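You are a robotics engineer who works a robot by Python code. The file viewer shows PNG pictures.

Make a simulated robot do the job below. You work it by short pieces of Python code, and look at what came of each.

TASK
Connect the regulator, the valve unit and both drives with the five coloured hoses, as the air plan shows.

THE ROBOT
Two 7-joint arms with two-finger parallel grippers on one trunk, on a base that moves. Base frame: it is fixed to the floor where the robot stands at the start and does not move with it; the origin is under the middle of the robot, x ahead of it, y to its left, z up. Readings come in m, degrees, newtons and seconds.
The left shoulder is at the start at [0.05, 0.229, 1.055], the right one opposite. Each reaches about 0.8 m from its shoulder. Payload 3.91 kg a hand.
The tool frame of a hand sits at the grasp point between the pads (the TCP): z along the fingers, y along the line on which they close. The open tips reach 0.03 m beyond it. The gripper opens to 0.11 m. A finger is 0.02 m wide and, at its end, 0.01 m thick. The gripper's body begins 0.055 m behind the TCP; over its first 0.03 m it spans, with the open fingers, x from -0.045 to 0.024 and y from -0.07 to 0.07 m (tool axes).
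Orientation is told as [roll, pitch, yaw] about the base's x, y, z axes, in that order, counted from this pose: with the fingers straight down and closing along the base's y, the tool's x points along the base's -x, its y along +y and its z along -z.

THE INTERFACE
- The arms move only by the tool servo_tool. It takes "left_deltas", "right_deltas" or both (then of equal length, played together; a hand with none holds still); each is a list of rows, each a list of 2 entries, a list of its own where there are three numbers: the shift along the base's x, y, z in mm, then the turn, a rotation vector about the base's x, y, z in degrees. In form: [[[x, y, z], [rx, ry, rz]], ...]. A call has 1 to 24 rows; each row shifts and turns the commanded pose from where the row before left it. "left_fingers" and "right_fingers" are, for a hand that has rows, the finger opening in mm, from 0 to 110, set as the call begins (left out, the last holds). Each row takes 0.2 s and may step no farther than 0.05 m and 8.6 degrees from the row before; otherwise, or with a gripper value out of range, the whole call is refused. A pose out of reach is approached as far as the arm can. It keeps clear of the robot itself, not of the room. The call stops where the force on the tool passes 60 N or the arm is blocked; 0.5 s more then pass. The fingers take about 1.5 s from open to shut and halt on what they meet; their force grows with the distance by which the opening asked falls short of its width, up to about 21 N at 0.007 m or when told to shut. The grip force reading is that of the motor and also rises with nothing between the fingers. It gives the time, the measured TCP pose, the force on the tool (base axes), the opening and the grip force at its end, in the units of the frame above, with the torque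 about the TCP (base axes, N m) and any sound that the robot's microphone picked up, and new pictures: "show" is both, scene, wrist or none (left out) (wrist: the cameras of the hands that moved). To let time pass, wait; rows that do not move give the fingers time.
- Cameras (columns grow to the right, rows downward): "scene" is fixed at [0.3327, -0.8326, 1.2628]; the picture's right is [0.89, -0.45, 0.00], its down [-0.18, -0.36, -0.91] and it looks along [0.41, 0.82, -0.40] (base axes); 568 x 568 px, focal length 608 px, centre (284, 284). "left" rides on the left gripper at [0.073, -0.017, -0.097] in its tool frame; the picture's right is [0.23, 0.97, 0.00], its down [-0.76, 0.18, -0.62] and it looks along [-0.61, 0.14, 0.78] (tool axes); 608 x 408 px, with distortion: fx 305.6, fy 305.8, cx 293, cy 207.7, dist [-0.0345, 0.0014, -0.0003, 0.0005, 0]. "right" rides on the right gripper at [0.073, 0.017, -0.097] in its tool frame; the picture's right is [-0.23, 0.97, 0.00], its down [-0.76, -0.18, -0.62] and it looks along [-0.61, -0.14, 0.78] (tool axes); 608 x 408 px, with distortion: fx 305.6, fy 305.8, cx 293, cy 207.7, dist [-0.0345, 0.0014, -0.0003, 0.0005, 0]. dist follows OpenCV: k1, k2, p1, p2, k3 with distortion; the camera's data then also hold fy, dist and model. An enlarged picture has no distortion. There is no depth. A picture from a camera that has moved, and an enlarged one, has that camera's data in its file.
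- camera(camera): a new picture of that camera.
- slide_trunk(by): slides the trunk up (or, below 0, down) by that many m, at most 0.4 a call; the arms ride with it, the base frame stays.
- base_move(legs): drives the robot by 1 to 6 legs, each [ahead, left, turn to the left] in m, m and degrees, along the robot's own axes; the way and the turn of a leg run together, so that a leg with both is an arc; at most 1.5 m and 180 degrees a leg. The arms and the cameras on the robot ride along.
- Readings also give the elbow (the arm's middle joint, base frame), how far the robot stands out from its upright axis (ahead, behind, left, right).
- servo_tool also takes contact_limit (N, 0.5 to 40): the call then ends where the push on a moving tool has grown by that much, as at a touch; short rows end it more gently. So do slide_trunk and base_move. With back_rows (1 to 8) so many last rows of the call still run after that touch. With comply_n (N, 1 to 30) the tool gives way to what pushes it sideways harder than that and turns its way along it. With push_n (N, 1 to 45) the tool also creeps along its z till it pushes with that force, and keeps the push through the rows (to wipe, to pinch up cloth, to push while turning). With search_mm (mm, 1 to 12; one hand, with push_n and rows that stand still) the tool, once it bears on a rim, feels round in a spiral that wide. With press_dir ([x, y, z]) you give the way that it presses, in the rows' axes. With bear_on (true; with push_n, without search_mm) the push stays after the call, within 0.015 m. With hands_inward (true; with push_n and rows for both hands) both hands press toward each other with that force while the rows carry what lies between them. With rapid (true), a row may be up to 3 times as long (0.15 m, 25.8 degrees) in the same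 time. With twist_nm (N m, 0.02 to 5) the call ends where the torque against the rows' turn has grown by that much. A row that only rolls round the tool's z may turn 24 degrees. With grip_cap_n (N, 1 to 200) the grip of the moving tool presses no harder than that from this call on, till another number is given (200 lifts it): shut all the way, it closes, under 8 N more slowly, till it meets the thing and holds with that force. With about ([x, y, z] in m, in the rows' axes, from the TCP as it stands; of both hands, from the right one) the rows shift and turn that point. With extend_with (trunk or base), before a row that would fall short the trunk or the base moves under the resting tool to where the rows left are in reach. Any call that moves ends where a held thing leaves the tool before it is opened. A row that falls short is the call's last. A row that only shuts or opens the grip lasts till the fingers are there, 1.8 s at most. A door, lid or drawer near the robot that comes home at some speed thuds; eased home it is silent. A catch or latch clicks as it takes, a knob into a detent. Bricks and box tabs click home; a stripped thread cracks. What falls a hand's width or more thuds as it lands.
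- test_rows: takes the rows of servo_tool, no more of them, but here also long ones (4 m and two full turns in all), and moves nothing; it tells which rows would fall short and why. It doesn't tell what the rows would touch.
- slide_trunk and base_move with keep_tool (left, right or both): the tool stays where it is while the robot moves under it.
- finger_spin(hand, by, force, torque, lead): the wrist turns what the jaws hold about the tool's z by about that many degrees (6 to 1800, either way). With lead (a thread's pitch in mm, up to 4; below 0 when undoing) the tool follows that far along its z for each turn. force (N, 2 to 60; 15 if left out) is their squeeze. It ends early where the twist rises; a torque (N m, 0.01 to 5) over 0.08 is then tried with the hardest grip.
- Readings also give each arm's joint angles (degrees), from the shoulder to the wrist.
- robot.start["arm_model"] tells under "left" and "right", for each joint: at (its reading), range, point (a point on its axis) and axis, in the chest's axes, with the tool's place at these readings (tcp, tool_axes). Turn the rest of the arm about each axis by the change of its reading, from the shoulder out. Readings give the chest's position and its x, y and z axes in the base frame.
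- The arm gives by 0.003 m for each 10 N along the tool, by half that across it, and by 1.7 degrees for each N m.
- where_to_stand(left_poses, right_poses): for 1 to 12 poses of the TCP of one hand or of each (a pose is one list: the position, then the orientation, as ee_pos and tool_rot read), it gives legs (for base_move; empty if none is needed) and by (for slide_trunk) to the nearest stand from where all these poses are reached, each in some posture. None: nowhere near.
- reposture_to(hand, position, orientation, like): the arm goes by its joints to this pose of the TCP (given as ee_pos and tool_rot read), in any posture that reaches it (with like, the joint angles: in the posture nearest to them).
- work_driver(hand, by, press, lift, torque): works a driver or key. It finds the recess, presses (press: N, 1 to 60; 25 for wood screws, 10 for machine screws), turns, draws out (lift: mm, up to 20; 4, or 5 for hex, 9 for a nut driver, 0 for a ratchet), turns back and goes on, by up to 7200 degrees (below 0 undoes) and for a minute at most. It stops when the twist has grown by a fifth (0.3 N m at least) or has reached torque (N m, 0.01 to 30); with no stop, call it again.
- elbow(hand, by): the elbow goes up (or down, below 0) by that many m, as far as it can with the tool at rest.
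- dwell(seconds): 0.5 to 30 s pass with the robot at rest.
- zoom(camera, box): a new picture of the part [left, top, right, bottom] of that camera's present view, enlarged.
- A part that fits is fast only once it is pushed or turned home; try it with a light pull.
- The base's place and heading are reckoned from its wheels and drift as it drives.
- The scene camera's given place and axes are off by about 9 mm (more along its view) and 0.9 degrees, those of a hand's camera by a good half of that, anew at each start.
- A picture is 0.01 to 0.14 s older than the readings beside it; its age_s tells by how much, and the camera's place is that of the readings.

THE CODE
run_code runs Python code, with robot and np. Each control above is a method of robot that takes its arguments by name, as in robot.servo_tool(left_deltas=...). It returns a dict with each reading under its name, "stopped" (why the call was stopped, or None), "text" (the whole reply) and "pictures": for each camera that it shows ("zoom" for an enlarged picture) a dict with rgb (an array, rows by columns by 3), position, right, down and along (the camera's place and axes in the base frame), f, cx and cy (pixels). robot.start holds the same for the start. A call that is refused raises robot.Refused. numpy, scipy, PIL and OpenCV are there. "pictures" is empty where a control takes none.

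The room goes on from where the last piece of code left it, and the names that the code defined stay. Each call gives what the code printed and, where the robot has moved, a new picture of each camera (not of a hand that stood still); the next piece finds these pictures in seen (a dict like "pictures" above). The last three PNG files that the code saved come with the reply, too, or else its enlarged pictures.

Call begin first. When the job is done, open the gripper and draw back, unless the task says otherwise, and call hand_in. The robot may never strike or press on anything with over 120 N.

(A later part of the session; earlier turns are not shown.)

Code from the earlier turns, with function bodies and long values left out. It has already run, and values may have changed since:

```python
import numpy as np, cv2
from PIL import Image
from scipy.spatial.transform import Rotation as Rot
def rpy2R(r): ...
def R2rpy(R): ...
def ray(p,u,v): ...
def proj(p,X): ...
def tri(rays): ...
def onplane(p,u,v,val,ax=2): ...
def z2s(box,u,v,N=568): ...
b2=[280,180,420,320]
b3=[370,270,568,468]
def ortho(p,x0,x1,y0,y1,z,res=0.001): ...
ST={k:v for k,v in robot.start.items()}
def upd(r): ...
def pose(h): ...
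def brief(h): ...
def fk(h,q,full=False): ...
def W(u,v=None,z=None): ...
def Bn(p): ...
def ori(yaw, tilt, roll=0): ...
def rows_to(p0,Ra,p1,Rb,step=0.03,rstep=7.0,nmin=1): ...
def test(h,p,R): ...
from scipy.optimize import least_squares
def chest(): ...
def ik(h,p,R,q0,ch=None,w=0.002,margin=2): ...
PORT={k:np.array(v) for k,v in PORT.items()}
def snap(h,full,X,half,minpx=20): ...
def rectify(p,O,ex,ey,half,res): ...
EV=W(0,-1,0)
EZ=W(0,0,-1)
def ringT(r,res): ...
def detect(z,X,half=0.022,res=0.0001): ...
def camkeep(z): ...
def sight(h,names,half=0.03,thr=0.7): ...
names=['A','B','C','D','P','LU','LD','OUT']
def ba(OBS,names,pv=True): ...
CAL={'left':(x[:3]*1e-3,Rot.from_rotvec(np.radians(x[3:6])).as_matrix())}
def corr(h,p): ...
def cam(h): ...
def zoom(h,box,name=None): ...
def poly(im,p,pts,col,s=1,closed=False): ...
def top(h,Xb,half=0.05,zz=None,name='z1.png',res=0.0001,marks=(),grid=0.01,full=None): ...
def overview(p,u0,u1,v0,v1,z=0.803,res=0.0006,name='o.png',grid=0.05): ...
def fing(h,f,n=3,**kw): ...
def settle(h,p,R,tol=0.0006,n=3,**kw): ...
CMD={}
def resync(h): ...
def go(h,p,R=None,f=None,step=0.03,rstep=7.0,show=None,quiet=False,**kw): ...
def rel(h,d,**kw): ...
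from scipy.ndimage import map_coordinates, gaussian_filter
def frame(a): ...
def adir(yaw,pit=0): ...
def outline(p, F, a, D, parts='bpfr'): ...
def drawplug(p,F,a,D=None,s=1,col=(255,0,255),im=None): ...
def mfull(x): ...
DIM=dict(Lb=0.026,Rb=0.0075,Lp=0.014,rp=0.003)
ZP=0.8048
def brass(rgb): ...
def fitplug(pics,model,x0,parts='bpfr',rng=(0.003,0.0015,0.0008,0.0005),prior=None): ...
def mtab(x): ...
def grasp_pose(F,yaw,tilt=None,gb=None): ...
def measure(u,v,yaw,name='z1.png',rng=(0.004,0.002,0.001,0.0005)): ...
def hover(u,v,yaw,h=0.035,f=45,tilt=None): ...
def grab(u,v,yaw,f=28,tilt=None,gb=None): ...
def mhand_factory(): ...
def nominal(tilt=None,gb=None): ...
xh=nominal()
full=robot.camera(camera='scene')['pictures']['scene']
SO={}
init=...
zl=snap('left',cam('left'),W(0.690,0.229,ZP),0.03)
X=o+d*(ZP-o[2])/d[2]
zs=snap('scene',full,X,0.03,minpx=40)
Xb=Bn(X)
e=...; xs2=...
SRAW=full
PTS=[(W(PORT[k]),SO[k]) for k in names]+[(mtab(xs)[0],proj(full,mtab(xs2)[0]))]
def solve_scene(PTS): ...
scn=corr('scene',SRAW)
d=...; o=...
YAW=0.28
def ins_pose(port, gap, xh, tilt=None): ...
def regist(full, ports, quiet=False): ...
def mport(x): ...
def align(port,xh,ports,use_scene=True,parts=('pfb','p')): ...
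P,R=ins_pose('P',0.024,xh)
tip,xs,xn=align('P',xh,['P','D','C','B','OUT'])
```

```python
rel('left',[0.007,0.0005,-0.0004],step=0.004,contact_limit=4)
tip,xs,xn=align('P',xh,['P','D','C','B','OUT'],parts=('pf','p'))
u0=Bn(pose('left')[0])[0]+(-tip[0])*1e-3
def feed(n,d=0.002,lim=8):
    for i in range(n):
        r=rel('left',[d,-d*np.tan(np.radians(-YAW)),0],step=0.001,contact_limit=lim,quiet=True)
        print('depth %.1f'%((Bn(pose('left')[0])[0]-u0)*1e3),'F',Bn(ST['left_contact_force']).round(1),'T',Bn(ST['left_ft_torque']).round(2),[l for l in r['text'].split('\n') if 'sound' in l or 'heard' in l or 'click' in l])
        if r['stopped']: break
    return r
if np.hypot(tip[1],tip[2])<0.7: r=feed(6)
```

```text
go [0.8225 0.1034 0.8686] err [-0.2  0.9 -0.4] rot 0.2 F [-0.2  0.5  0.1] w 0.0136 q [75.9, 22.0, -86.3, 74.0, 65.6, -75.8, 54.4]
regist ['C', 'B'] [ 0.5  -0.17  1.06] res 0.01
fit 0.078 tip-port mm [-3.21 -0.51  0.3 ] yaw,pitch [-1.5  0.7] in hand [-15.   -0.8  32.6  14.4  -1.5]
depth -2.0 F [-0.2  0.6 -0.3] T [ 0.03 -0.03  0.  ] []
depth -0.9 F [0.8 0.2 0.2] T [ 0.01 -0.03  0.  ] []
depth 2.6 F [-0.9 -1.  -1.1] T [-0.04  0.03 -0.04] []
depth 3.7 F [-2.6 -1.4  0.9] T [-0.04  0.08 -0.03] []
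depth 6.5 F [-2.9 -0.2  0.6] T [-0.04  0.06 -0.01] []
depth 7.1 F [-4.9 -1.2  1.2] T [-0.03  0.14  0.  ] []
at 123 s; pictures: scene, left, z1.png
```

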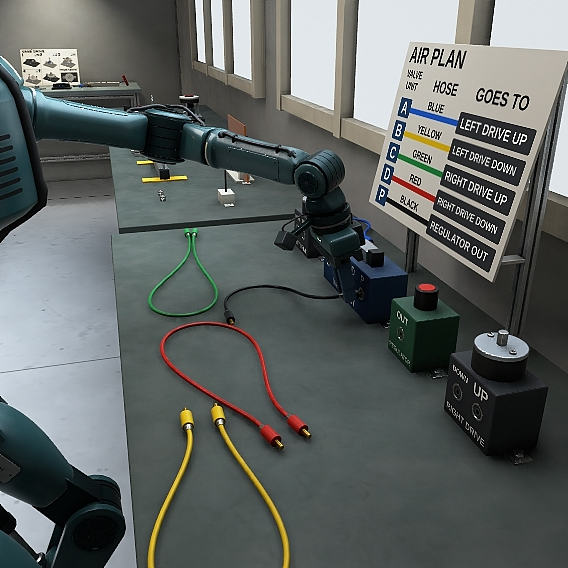

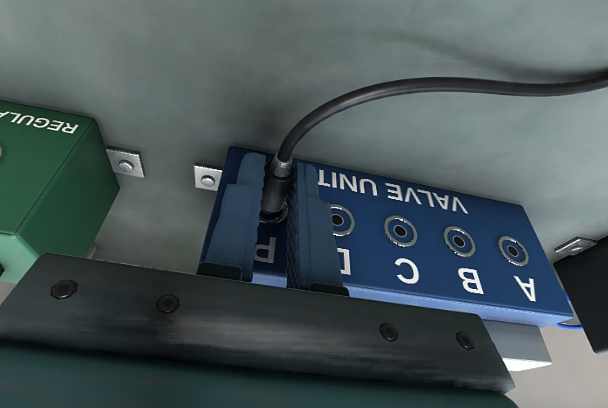

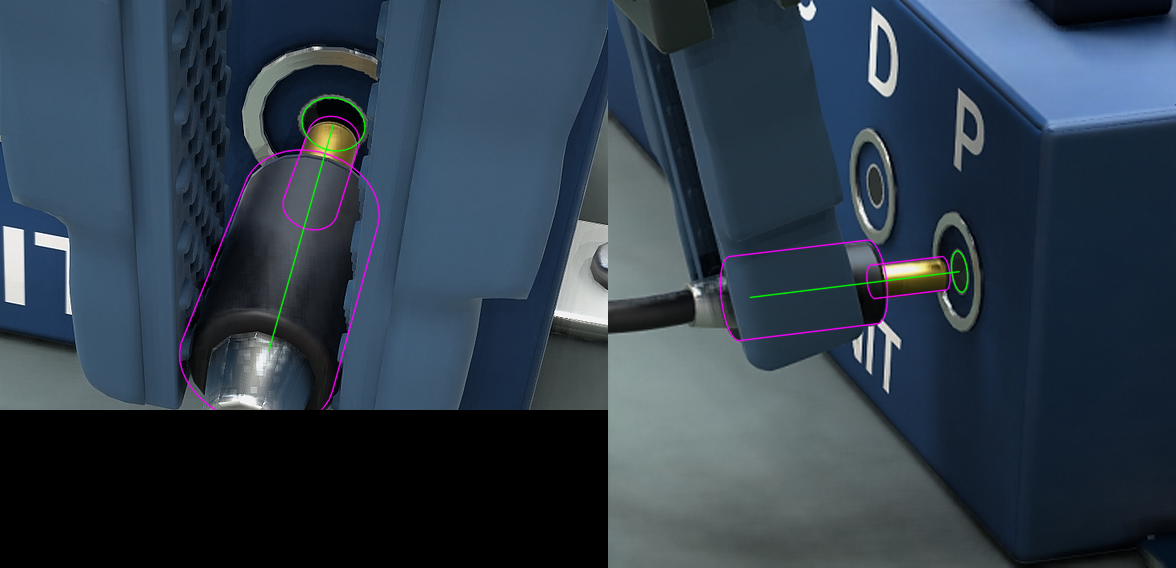

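```python
def look(port,name='z1.png'):
    X=W(PORT[port])-0.008*adir(0)
    a=snap('left',cam('left'),X,0.025); b=snap('scene',cam('scene'),X,0.03,minpx=30)
    ims=[i for i in(None if a is None else a['rgb'][::-1,::-1],None if b is None else b['rgb']) if i is not None]; H=max(i.shape[0] for i in ims)
    Image.fromarray(np.hstack([np.pad(i,((0,H-i.shape[0]),(0,0),(0,0))) for i in ims])).save(name)
for i in range(6):
    r=feed(1,0.0015)
    if -Bn(ST['left_contact_force'])[0]>18: break
print(r['text']); look('P')
```

```text
depth 8.3 F [-7.9 -0.3  1.2] T [ 0.01  0.15 -0.03] []
depth 7.7 F [-10.   -1.7   1.5] T [-0.    0.18 -0.04] []
depth 9.0 F [-11.2  -1.    1.4] T [ 0.02  0.24 -0.02] []
SHORT []
go [0.8349 0.1019 0.8694] err [-5.8 -0.8  0.4] rot 0.7 F [-13.5   0.2   1. ] w 0.0136 q [76.0, 19.7, -85.6, 68.4, 66.8, -75.7, 50.7]
depth 9.4 F [-13.5   0.2   1. ] T [ 0.02  0.29 -0.04] []
depth 12.4 F [-11.6  -1.    1.1] T [ 0.02  0.23 -0.06] []
depth 12.6 F [-11.3  -0.8   0.8] T [-0.    0.22 -0.02] ['heard: snap']
time_s: 127.3
left_ee_pos: [0.8422, -0.0599, 0.8691]
left_tool_rot: [0.1, -14.5, -11.1]
left_contact_force: [-11.2, 1.4, 0.8]
left_ft_torque: [0.04, 0.22, -0.02]
left_gripper_width: 0.0136
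left_grip_force: 20.3
left_joint angles: [76.1, 19.1, -85.5, 67.2, 66.8, -75.4, 50.0]
left_elbow: [0.6291, 0.1964, 1.0836]
right_ee_pos: [0.1423, -0.5159, 0.7001]
right_tool_rot: [-0.2, -9.8, 79.0]
right_contact_force: [-0.8, -0.6, 0.6]
right_ft_torque: [-0.04, -0.04, 0.02]
right_gripper_width: 0.1099
right_grip_force: 0.1
right_joint angles: [97.1, 142.2, -146.0, 107.7, 74.3, -48.3, -118.1]
right_elbow: [-0.0319, -0.4344, 1.1092]
left joints allow a turn about the tool's z of: [220.0, -160.0]
trunk travel left (down, up): [-0.375, 0.128]
robot x, y, heading: [0.2341, -0.0463, -11.1]
stands out: [0.63, 0.295, 0.377, 0.599]
chest position: [0.2325, -0.0451, 1.154]
chest axes: [[0.9815, -0.1916, 0.0012], [0.1916, 0.9815, 0.0001], [-0.0011, 0.0002, 1.0]]
heard: snap
at 127 s; pictures: scene, left, z1.png
```

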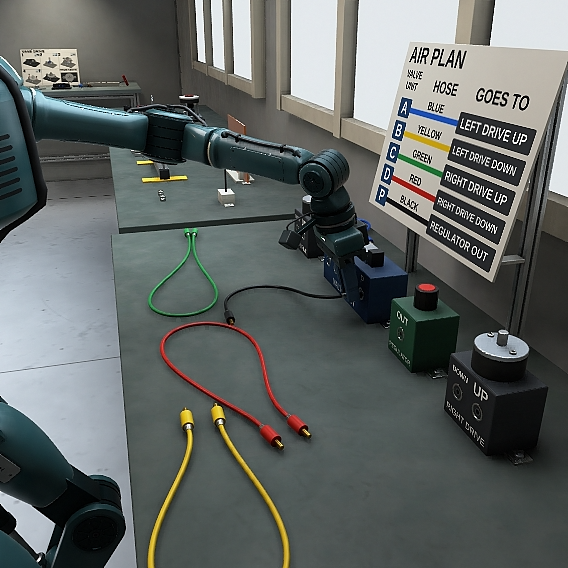

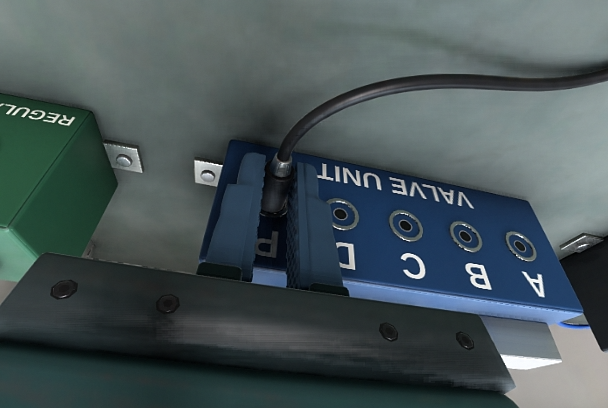

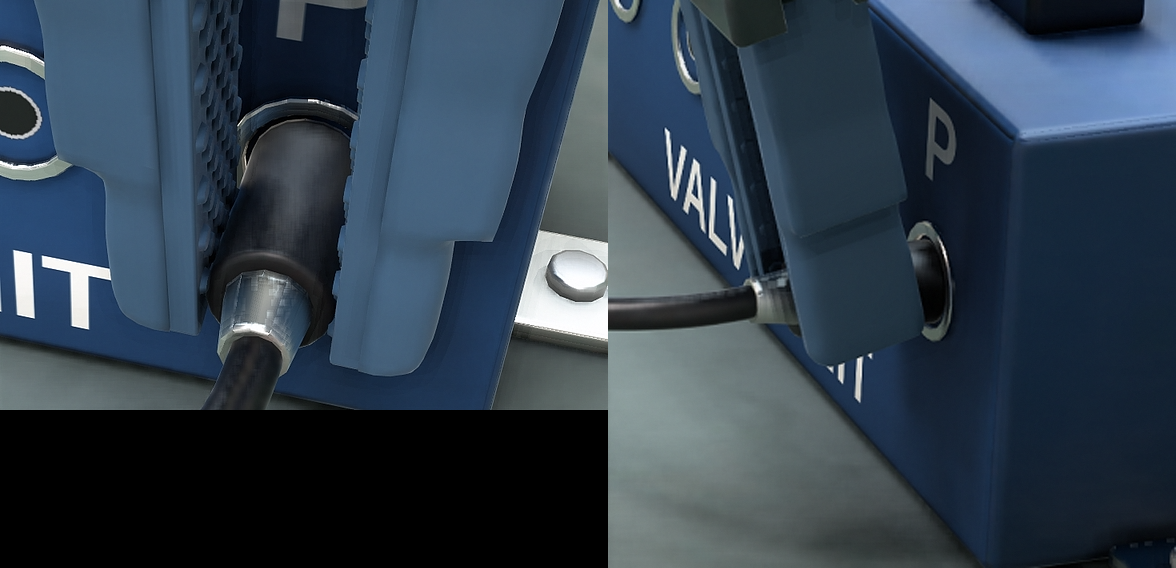

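```python
def raw(d,n=1,**kw):
    r=upd(robot.servo_tool(left_deltas=[[list(map(float,Rot.from_euler('z',YAW,degrees=True).as_matrix()@W(d)*1e3/n)),[0,0,0]]]*n+[[[0,0,0],[0,0,0]]]*2,**kw))
    print('depth %.1f'%((Bn(pose('left')[0])[0]-u0)*1e3),'F',Bn(ST['left_contact_force']).round(1),[l for l in r['text'].split('\n') if 'heard' in l],r['stopped'] or '')
    return Bn(ST['left_contact_force'])
for i in range(3):
    F=raw([0.001,0,0])
    if F[0]<-17: break
for i in range(12):
    F=raw([-0.0012,0,0])
    if F[0]>4: break
look('P')
```

```text
depth 13.6 F [-12.6  -0.3   1.1] [] 
depth 13.7 F [-15.9  -0.    2.4] [] 
depth 13.9 F [-18.7   0.2   3.4] [] 
depth 13.9 F [-16.4  -1.4   1.9] [] 
depth 13.9 F [-10.7   0.3   1.3] [] 
depth 13.8 F [-7.8 -1.9  0.1] [] 
depth 13.7 F [-6.4 -0.2  0.8] [] 
depth 13.6 F [-4.  -1.4 -0.2] [] 
depth 14.1 F [-0.4 -1.7 -1. ] [] 
depth 13.9 F [ 4.8 -2.  -0.8] []
at 134 s; pictures: scene, z1.png
```

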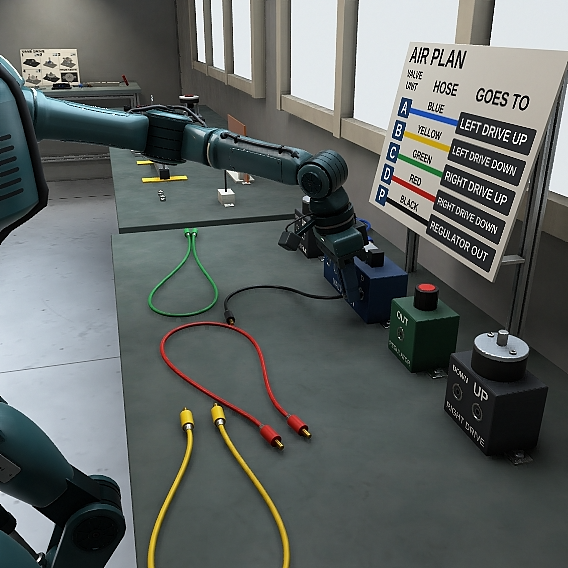

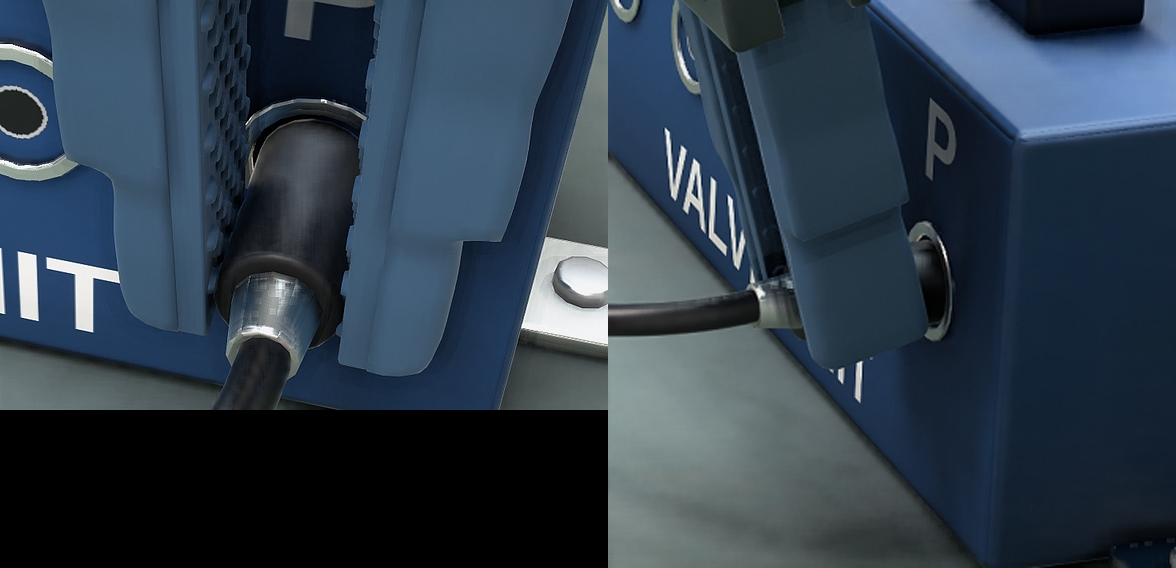

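```python
def release(f=23):
    fing('left',f,n=4); upd(robot.dwell(seconds=0.5)); resync('left')
    P,R=CMD['left']
    go('left',P-0.03*R[:,2],R,step=0.008,contact_limit=6,quiet=True)
    go('left',CMD['left'][0]+W(-0.04,0,0.04),R,step=0.02)
raw([0.001,0,0]); release()
look('P','z2.png')
go('left',W(0.63,0.10,0.95),ori(-70,0),f=110)
upd(robot.dwell(seconds=0.5))
_=overview(cam('left'),0.5,0.9,-0.1,0.4,res=0.0005)
```

```text
depth 13.9 F [ 1.2 -3.5  0. ] [] 
go [0.7911 0.1036 0.9383] err [ 0.5 -0.7  0.7] rot 0.4 F [-1.  -1.4 -0.2] w 0.023 q [80.7, 26.6, -83.1, 86.1, 68.6, -84.5, 59.4]
go [0.6296 0.1005 0.9496] err [-0.4  0.5 -0.4] rot 0.6 F [ 0.2  0.  -0.6] w 0.1099 q [83.4, 34.6, -86.0, 113.9, 84.8, -92.8, 8.9]
at 143 s; pictures: scene, left, z2.png, o.png
```

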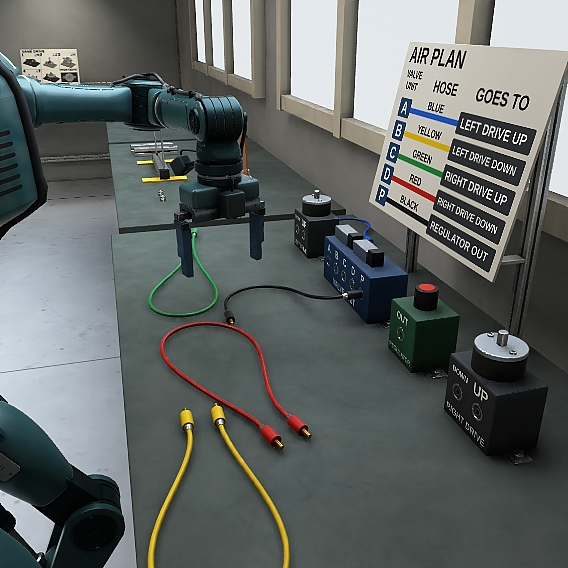

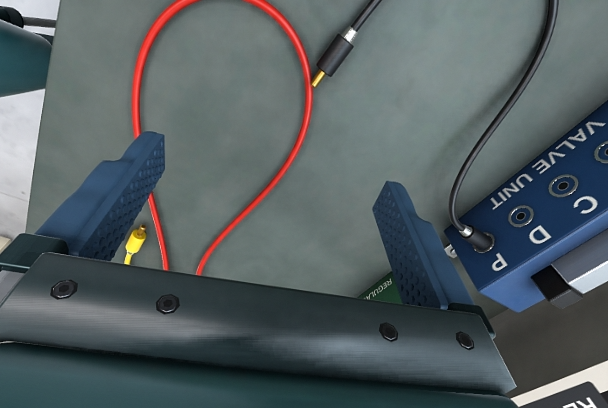

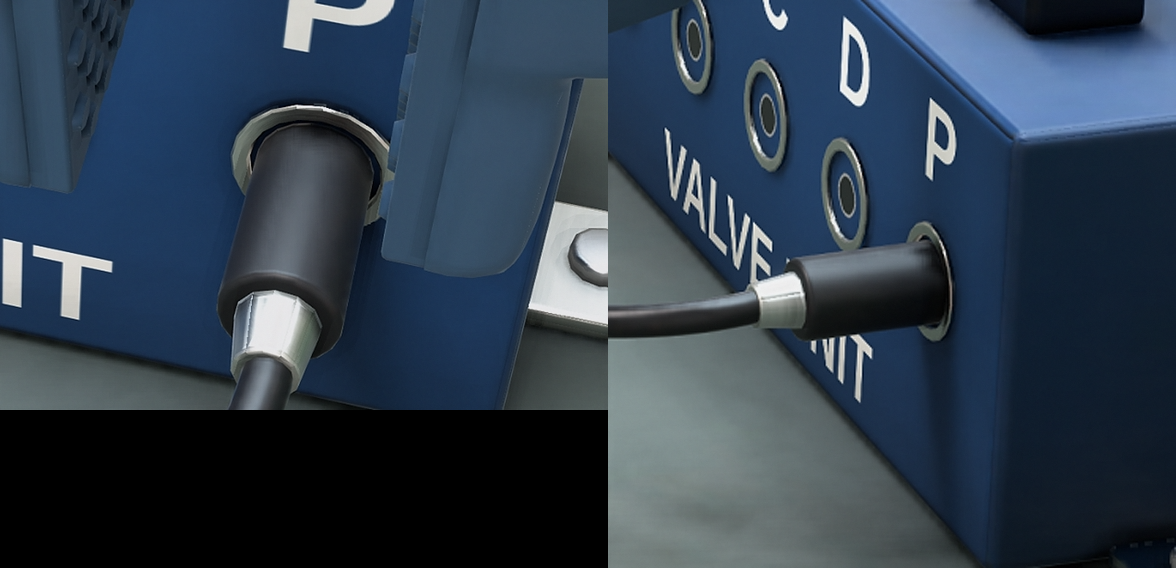

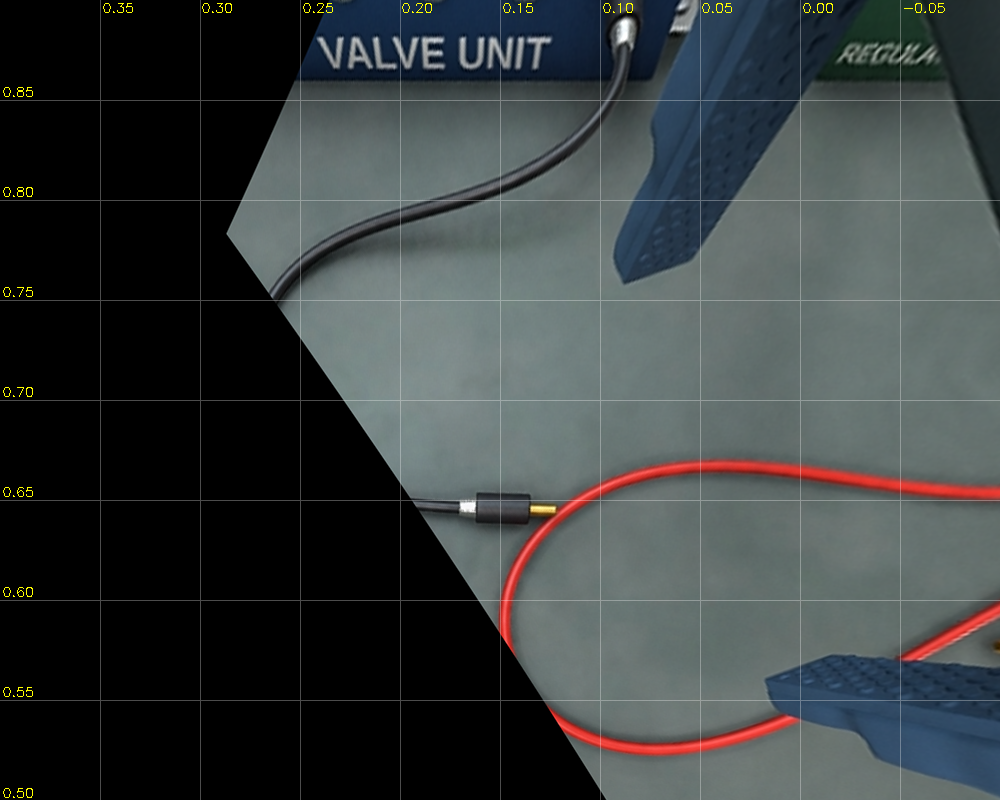

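```python
DIM['Lp']=0.0138
pl=hover(0.6455,0.1355,-92)
```

```text
go [0.647  0.1572 0.8675] err [ 0.7 -1.1  0.4] rot 0.3 F [-0.6  0.7 -0.1] w 0.0455 q [70.1, 50.8, -86.1, 111.4, 81.9, -71.3, -32.5]
plug [645.0414 137.6584 -91.5988] 0.071
at 145 s; pictures: scene, left, z1.png
```

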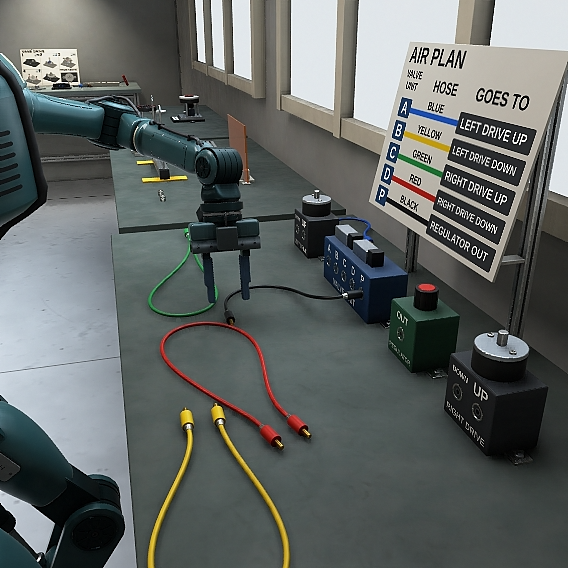

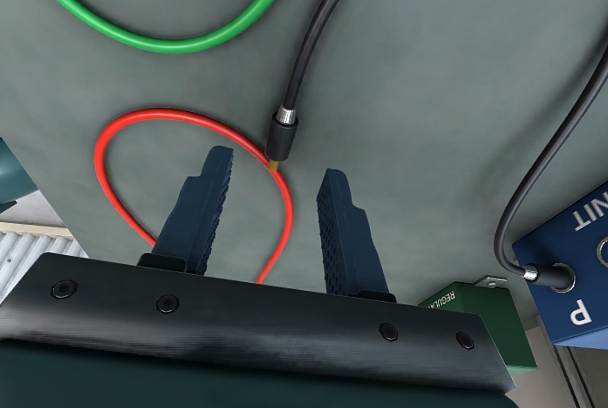

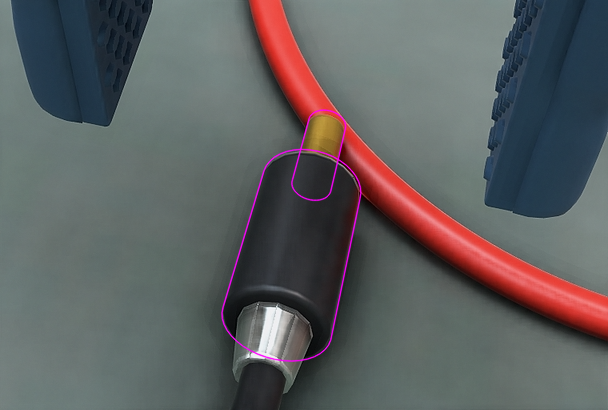

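```python
grab(0.6452,0.137,-91.7,f=24)
rel('left',[0,0,0.04],step=0.01)
xh=nominal()
go('left',W(0.70,0.04,0.875),ori(-50,15),step=0.02,rstep=6)
P,R=ins_pose('OUT',0.05,xh); print(test('left',ins_pose('OUT',-0.008,xh)[0],R))
go('left',P,R,step=0.02,rstep=6)
P,R=ins_pose('OUT',0.026,xh); go('left',P,R,step=0.01,contact_limit=5)
tip,xs,xn=align('OUT',xh,['OUT','D','C','B'],parts=('pf','p'))
```

```text
go [0.646  0.1579 0.8307] err [ 0.2 -1.9 -1.4] rot 0.3 F [ 0.7 -0.7 -0.3] w 0.0244 q [66.4, 49.8, -87.6, 108.7, 78.6, -67.8, -33.8]
left pos [0.6643 0.0316 0.8307] rot [0.0, -14.7, -102.8] F [0.3, -0.5, -0.1] T [-0.01, -0.03, 0.02] w 0.0139 g 20.6 q [66.4, 49.8, -87.6, 108.7, 78.6, -67.8, -33.8] stop None
go [0.6469 0.1588 0.8735] err [ 1.  -1.   1.4] rot 0.3 F [ 0.2 -0.7 -0.1] w 0.0139 q [69.9, 51.2, -84.9, 111.9, 82.3, -72.4, -32.5]
go [0.6989 0.0371 0.8744] err [-1.1 -2.9 -0.6] rot 0.4 F [ 0.2 -0.4 -0.5] w 0.0139 q [72.3, 27.6, -85.6, 100.4, 67.9, -75.4, 23.4]
every row is in reach
go [ 0.7902 -0.0487  0.8686] err [-0.2 -0.3 -0.4] rot 0.6 F [-0.1  0.3  0.5] w 0.0139 q [73.0, -0.9, -82.8, 61.4, 58.7, -81.6, 63.1]
go [ 0.8147 -0.0487  0.8676] err [ 0.3 -0.4 -1.4] rot 0.6 F [-0.1  0.4 -0.5] w 0.0139 q [73.7, -4.1, -81.8, 52.5, 59.2, -79.4, 57.5]
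regist ['OUT', 'D', 'C'] [-0.34 -0.45 -0.68] res 0.25
fit 0.046 tip-port mm [-10.34  -2.15  -1.39] yaw,pitch [ 0.1 -1.6] in hand [-17.2   0.5  31.3  16.1  -0. ]
at 156 s; pictures: scene, left, z1.png
```

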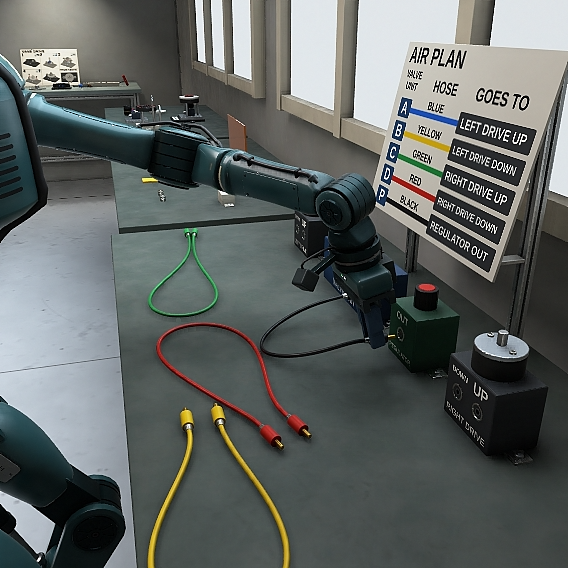

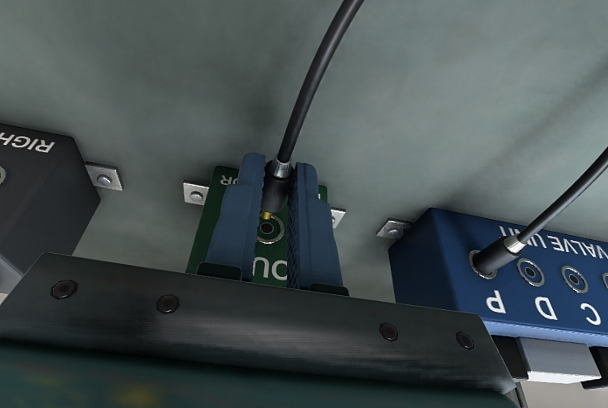

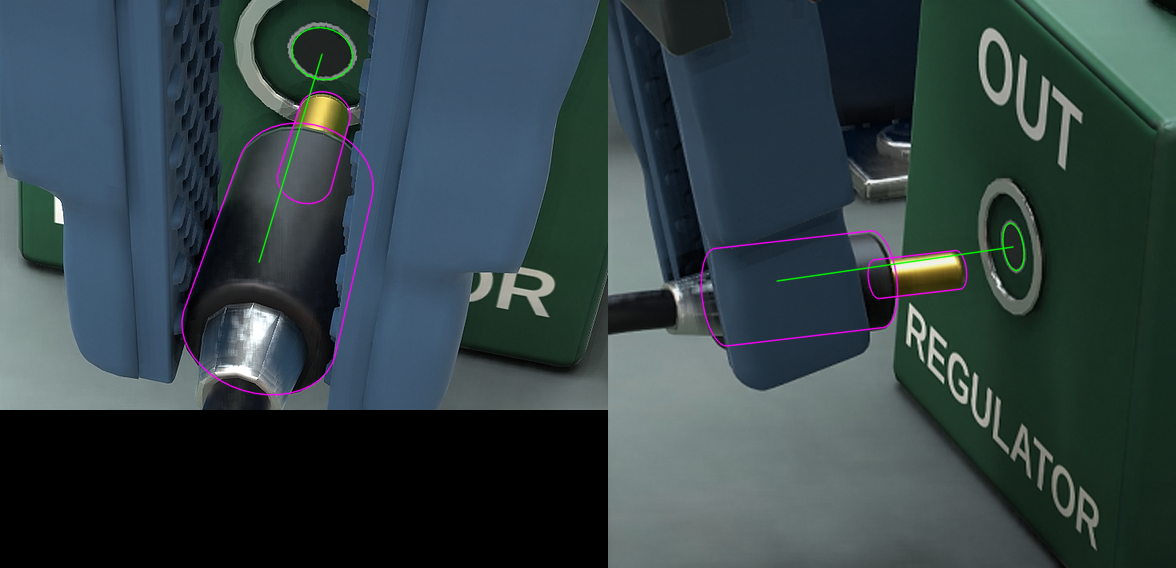

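```python
def approach(port,xh,ports,tip,use_scene=True,n=3,tol=0.5):
    for i in range(n):
        rel('left',[(-3.5-tip[0])*1e-3 if i==0 else 0,-tip[1]*1e-3,-tip[2]*1e-3],step=0.004,contact_limit=4,quiet=True)
        tip,xs,xn=align(port,xh,ports,use_scene=use_scene,parts=('pf','p'))
        if np.hypot(tip[1],tip[2])<tol: break
    return tip
def push(tip):
    global u0
    u0=Bn(pose('left')[0])[0]+(-tip[0])*1e-3; snapd=False; trav=tip[0]; log=[]
    def st(d):
        r=upd(robot.servo_tool(left_deltas=[[list(map(float,adir(YAW)*d/2)),[0,0,0]]]*2+[[[0,0,0],[0,0,0]]]*2))
        F=Bn(ST['left_contact_force']); dep=(Bn(pose('left')[0])[0]-u0)*1e3; h=[l for l in r['text'].split('\n') if 'heard' in l]
        log.append('%.1f:%s%s'%(dep,F.round(0).astype(int).tolist(),h or '')); return F,dep,h,r
    ok=False
    while trav<27:
        d=1.2 if snapd else 2.0
        F,dep,h,r=st(d); trav+=d; snapd|=any('snap' in x or 'click' in x for x in h)
        if r['stopped'] or (dep<2.5 and F[0]<-6) or F[0]<-22 or np.hypot(F[1],F[2])>9: print('abort',r['stopped']); break
        if snapd and F[0]<-15.5: ok=True; break
    print('push',' '.join(log)); log.clear()
    if not snapd:
        print('NO SNAP'); resync('left'); return False
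    d0=dep
    F,dep,h,r=st(F[0]*0.3)
    for i in range(8):
        F,dep,h,r=st(-1.0)
        if F[0]>4: break
    held=F[0]>4 and dep>d0-1.5
    F,dep,h,r=st(max(F[0],0)*0.28)
    print('pull',' '.join(log),'HELD' if held else 'NOT HELD'); resync('left')
    return held
tip=approach('OUT',xh,['OUT','D','C'],tip)
if np.hypot(tip[1],tip[2])<0.7:
    ok=push(tip)
    if ok: release(); look('OUT','z2.png')
```

```text
regist ['D', 'C'] [0.18 0.23 0.37] res 0.01
fit 0.077 tip-port mm [-3.42 -0.45  0.92] yaw,pitch [-0.4 -0.9] in hand [-15.3  -0.2  32.   15.4  -0.4]
regist ['D', 'C'] [ 0.51 -0.02  0.79] res 0.03
fit 0.057 tip-port mm [-2.84  0.77 -1.2 ] yaw,pitch [-0.4 -4.8] in hand [-15.7  -0.4  32.7  19.3  -0.5]
regist ['D', 'C'] [ 0.77 -1.18 -0.08] res 0.05
fit 0.054 tip-port mm [-3.38 -0.29  0.67] yaw,pitch [-0.2 -0.9] in hand [-15.3  -0.7  31.9  15.4  -0.3]
at 159 s; pictures: scene, left, z1.png
```

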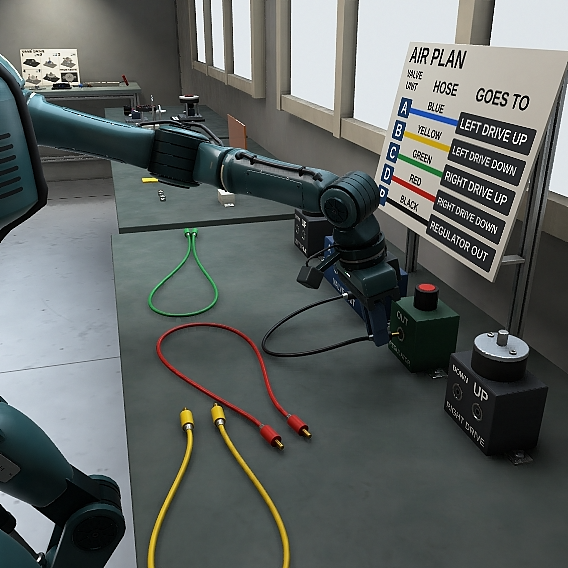

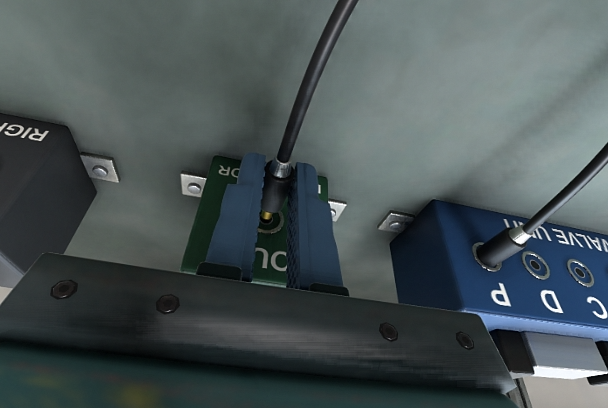

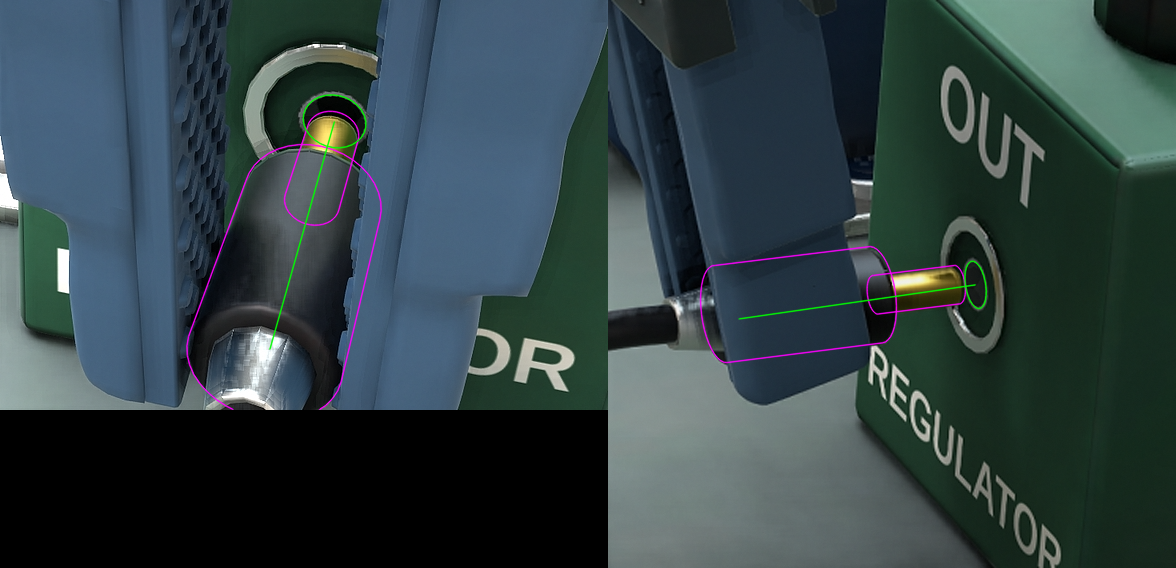

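```python
rel('left',[0,0.0001,-0.0003],quiet=True)
ok=push(tip)
if ok: release()
look('OUT','z2.png')
```

```text
push -1.7:[0, -1, 0] -1.2:[0, 0, -1] 1.8:[-1, 1, 0] 2.9:[-2, 2, 0] 4.7:[-4, 2, -1] 7.2:[-6, 3, 0] 7.6:[-8, 3, 1] 8.8:[-9, 3, 1] 9.5:[-12, 5, 1] 11.7:[-11, 3, 0]['heard: snap'] 13.4:[-11, 2, 2] 13.6:[-12, 3, 2] 13.7:[-15, 4, 2] 13.8:[-17, 5, 2]
pull 13.7:[-8, 1, 0] 13.5:[-3, 2, 0] 13.5:[-1, 0, -3] 13.5:[0, 0, -3] 13.5:[3, 0, -3] 12.8:[7, -2, -5] 13.0:[2, 1, -2] HELD
go [ 0.79   -0.0464  0.9375] err [-0.8  1.3 -1.5] rot 0.1 F [0.8 0.4 0. ] w 0.0226 q [78.9, 0.7, -79.1, 66.3, 62.1, -88.7, 63.8]
at 183 s; pictures: scene, left, z2.png
```

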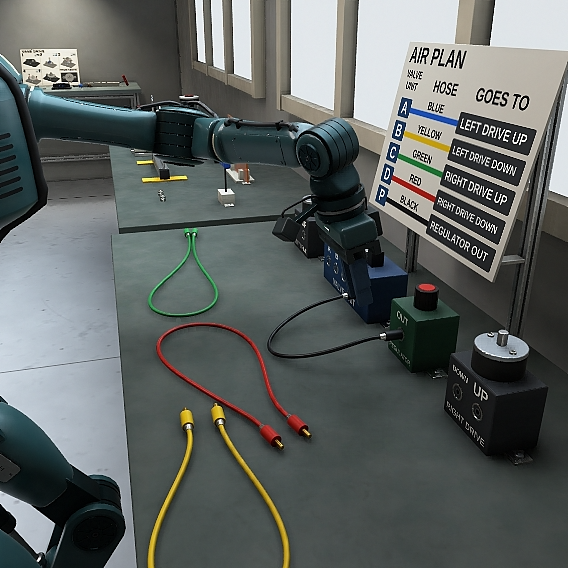

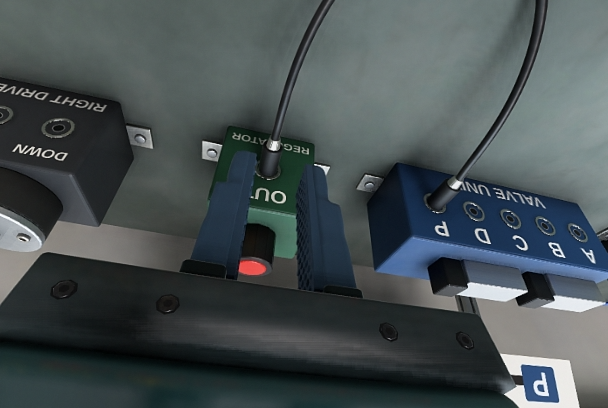

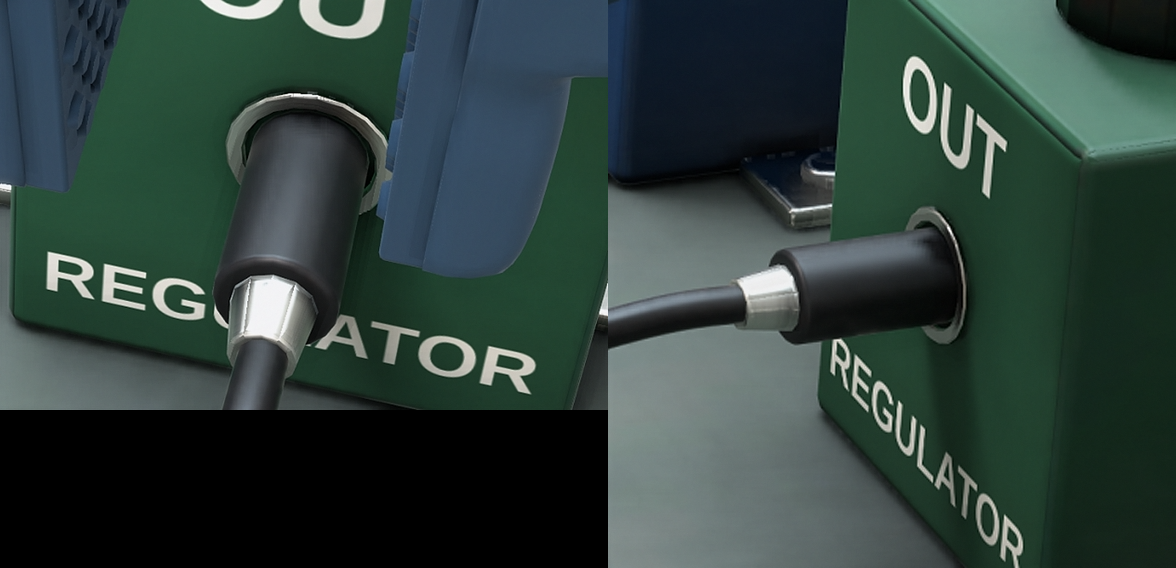

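```python
OFF=[np.eye(3),np.zeros(3)]
def pose(h): return OFF[0]@np.array(ST[h+'_ee_pos'],float)+OFF[1], OFF[0]@rpy2R(ST[h+'_tool_rot'])
def corr(h,p):
    if h not in CAL or p.get('corr'): return p
    dt,dR=CAL[h]; Rc=np.stack([p['right'],p['down'],p['along']],1); q=dict(p)
    o=np.array(p['position'])+Rc@dt; R=Rc@dR
    if h!='scene': o=OFF[0]@o+OFF[1]; R=OFF[0]@R
    q['position']=o; q['right'],q['down'],q['along']=R[:,0],R[:,1],R[:,2]; q['corr']=True
    return q
def rows_to(p0,Ra,p1,Rb,step=0.03,rstep=7.0,nmin=1):
    d=OFF[0].T@(np.array(p1)-p0); rv=OFF[0].T@Rot.from_matrix(Rb@Ra.T).as_rotvec(degrees=True)
    n=max(nmin,int(np.ceil(np.linalg.norm(d)/step)),int(np.ceil(np.linalg.norm(rv)/rstep)))
    return [[list(map(float,d/n*1000)),list(map(float,rv/n))] for _ in range(n)]
def drive(legs,**kw):
    r=upd(robot.base_move(legs=legs,**kw)); upd(robot.dwell(seconds=0.8)); resync('left'); resync('right')
    b=ST['robot x, y, heading']; print('base',Bn([b[0],b[1],0])[:2],b[2],r['stopped'],'chest z',ST['chest position'][2])
def relocate(views,ports):
    rs=[]
    for (u,v,zz,yaw,t) in views:
        go('left',W(u,v,zz),ori(yaw,t),f=110,quiet=True); upd(robot.dwell(seconds=0.6))
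        o=sight('left',ports,thr=0.85)
        for k,s in o.items():
            d=W(s['Y'])-s['o']; rs.append((k,s['o'],d/np.linalg.norm(d)))
        print({k:((s['Y']-PORT[k])[1:]*1e3).round(1).tolist() for k,s in o.items()})
    c=W(0.86,np.mean([PORT[k][1] for k,_,_ in rs]),0.84)
    def tf(x): Q=Rot.from_euler('z',x[3],degrees=True).as_matrix(); return Q,c-Q@c+W(x[:3]*1e-3)
    def f(x):
        Q,t=tf(x); return np.r_[np.concatenate([np.cross(W(PORT[k])-(Q@o+t),Q@d)*1e3/0.5 for k,o,d in rs]),x[2]/1.0,x[3]/1.0]
    s=least_squares(f,np.zeros(4),loss='soft_l1'); Q,t=tf(s.x); print('shift',s.x.round(2),'rms',(s.fun[:-2].std()*0.5).round(2))
    OFF[0],OFF[1]=Q@OFF[0],Q@OFF[1]+t
    CMD['left']=(Q@CMD['left'][0]+t,Q@CMD['left'][1])
go('left',W(0.68,0.1,1.0),ori(0,20))
drive([[0,-0.2,0]])
relocate([(0.76,-0.20,0.93,0,20),(0.76,-0.12,0.94,-20,20),(0.76,0.17,0.93,0,20),(0.75,0.10,0.94,15,20)],['RD','RU','D','C','B','A'])
```

```text
go [0.6791 0.1    1.    ] err [-0.9  0.  -0. ] rot 0.3 F [-0.7  0.8 -0.5] w 0.0226 q [79.8, 34.4, -74.3, 117.2, 66.9, -98.7, 77.7]
base [ 0.2374 -0.1984] -11.1 None chest z 1.1572
{'RD': [3.2, 2.1], 'RU': [3.8, 1.9], 'D': [-0.1, 2.5]}
{'RD': [1.3, 1.9], 'RU': [1.9, 1.8]}
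{'D': [0.6, -1.5], 'C': [0.7, -1.5], 'B': [0.7, -1.4], 'A': [0.8, -1.3]}
{'D': [1.2, 1.4], 'C': [0.9, 1.4], 'B': [0.6, 1.4]}
shift [-0.66 -1.   -0.67 -0.21] rms 0.85
at 196 s; pictures: scene, right, left, 425_zoom.png, 426_zoom.png, 427_zoom.png
```

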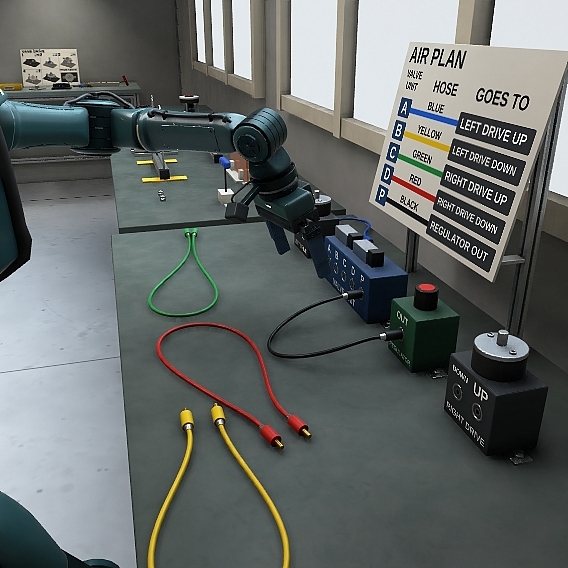

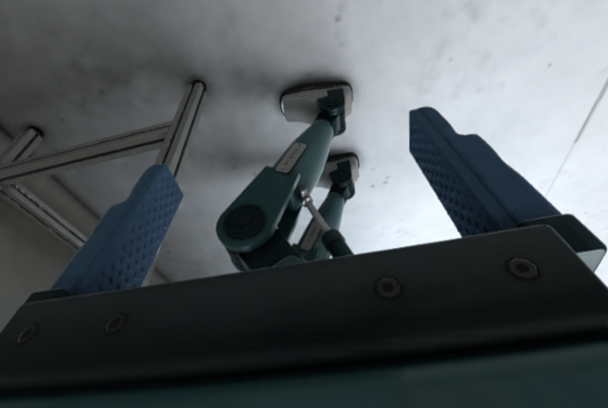

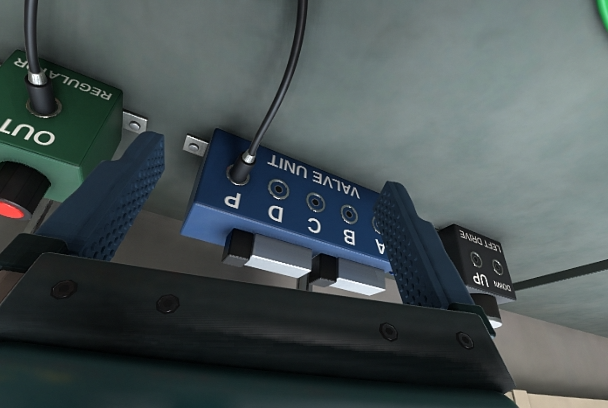

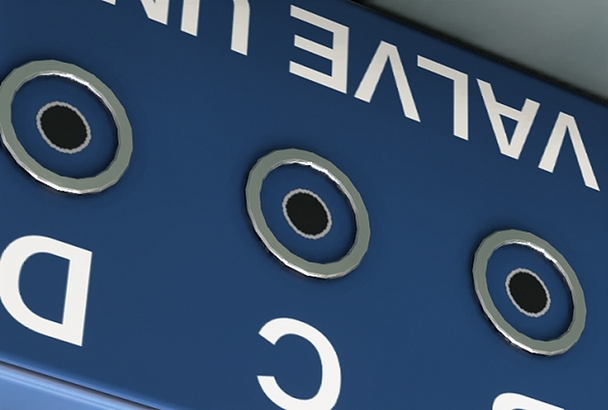

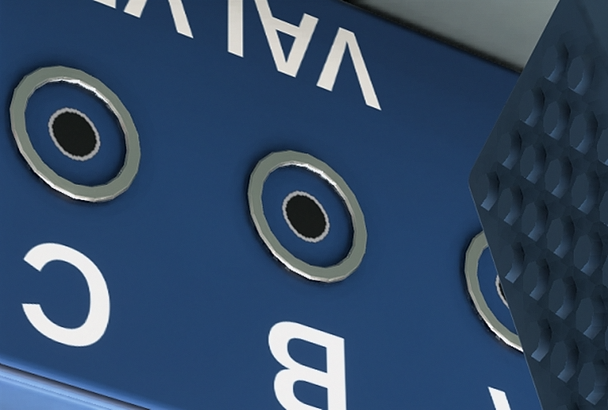

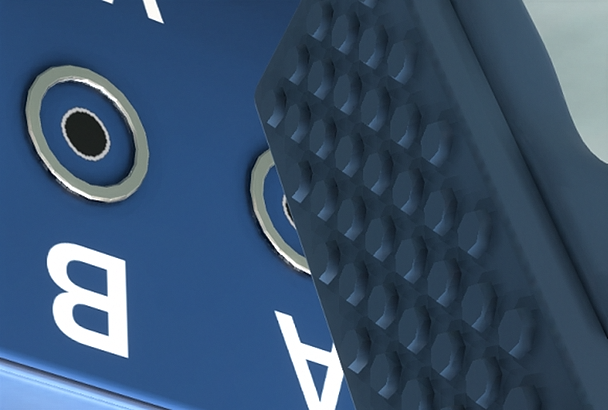

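```python
PORT['RU'][1]=PORT['RD'][1]-0.0441
scn=cam('scene')
print(Bn(onplane(scn,303,431,ZP)),Bn(onplane(scn,276,441,ZP)))
go('left',W(0.67,-0.12,0.95),ori(-70,15))
pl=hover(0.670,-0.188,-76)
```

```text
[ 0.6699 -0.1828  0.8048] [ 0.6331 -0.1925  0.8048]
go [ 0.6697 -0.1189  0.9502] err [-0.3  1.1  0.2] rot 0.3 F [ 0.2  0.4 -0.1] w 0.1101 q [77.6, 37.3, -79.2, 110.1, 81.5, -81.2, 1.5]
go [ 0.6653 -0.1662  0.865 ] err [ 0.8 -0.4 -2.1] rot 0.3 F [-0.2  0.9 -0.3] w 0.0451 q [69.7, 29.0, -84.8, 103.0, 72.7, -74.4, -2.7]
plug [ 672.7521 -184.6806  -73.5709] 0.045
at 201 s; pictures: scene, left, z1.png
```

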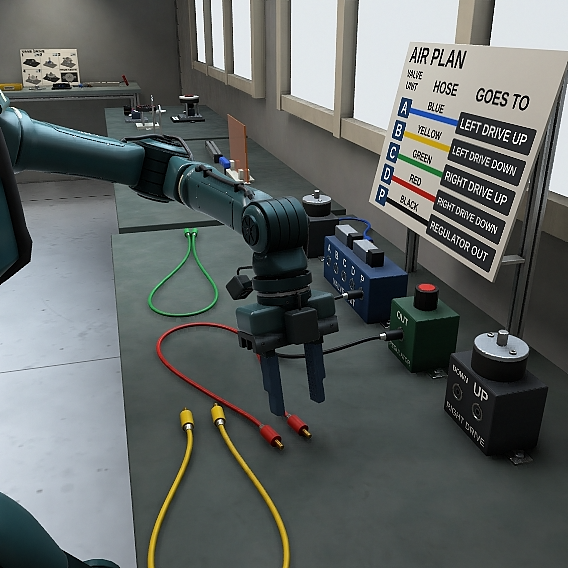

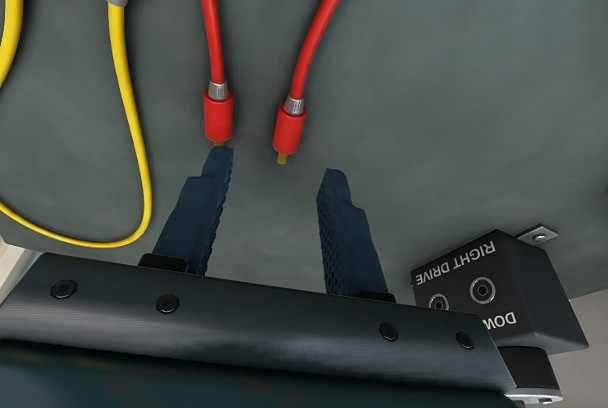

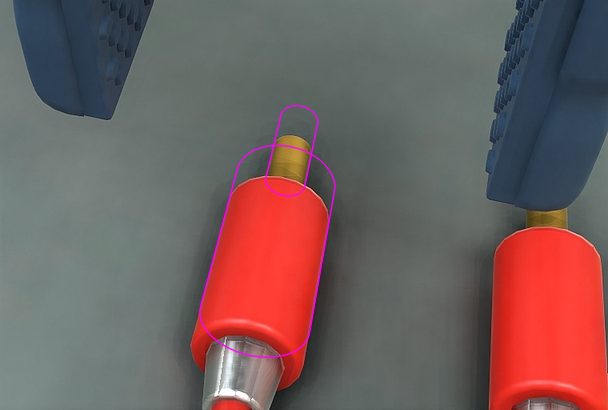

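```python
def escore(p,F,a,parts='bpfr',g=None):
    if g is None: g=gaussian_filter(p['rgb'].astype(np.float32),(1.5,1.5,0))
    A,B,tag=outline(p,F,a,DIM,parts); ua,ub=proj(p,A),proj(p,B); t=ub-ua; t/=np.linalg.norm(t,axis=1)[:,None]; nn=np.stack([-t[:,1],t[:,0]],1)
    sm=lambda Q:np.stack([map_coordinates(g[:,:,c],[Q[:,1]-.5,Q[:,0]-.5],order=1,mode='nearest') for c in range(3)],-1)
    d=np.linalg.norm(sm(ua+3*nn)-sm(ua-3*nn),axis=1)
    return np.mean(np.sqrt(d))
def measure(u,v,yaw,name='z1.png',wait=True):
    if wait: upd(robot.dwell(seconds=0.5))
    z=snap('left',cam('left'),W(u,v,ZP)-0.008*adir(yaw),0.032); g=gaussian_filter(z['rgb'].astype(np.float32),(2,2,0))
    a=np.array([np.cos(np.radians(yaw)),np.sin(np.radians(yaw))]); b=np.array([-a[1],a[0]]); C=[]
    for da in np.arange(-12,12.1,1.0):
        for db in np.arange(-6,6.1,0.75):
            for dy in(-8,-4,0,4,8):
                x=np.r_[np.array([u,v])*1e3+da*a+(db+dy*0.2)*b,yaw+dy]; F,ax,_=mtab(x); C.append((escore(z,F,ax,g=g),x))
    C.sort(key=lambda c:-c[0]); best=None
    for s,x in C[:5]:
        xs,e=fitplug([z],mtab,x,rng=(0.0015,0.0008,0.0005)); s=escore(z,*mtab(xs)[:2],g=g)
        if best is None or s>best[0]: best=(s,xs,e)
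    s,xs,e=best; print('plug',xs.round(1),'score',round(s,1),round(e,3))
    Image.fromarray(drawplug(z,*mtab(xs),col=(0,255,255))[::-1,::-1]).save(name)
    return xs[0]*1e-3,xs[1]*1e-3,xs[2]
pl=measure(0.6727,-0.1847,-73.6)
```

```text
plug [ 671.  -179.   -73.6] score 9.3 0.054
at 201 s; pictures: scene, z1.png
```

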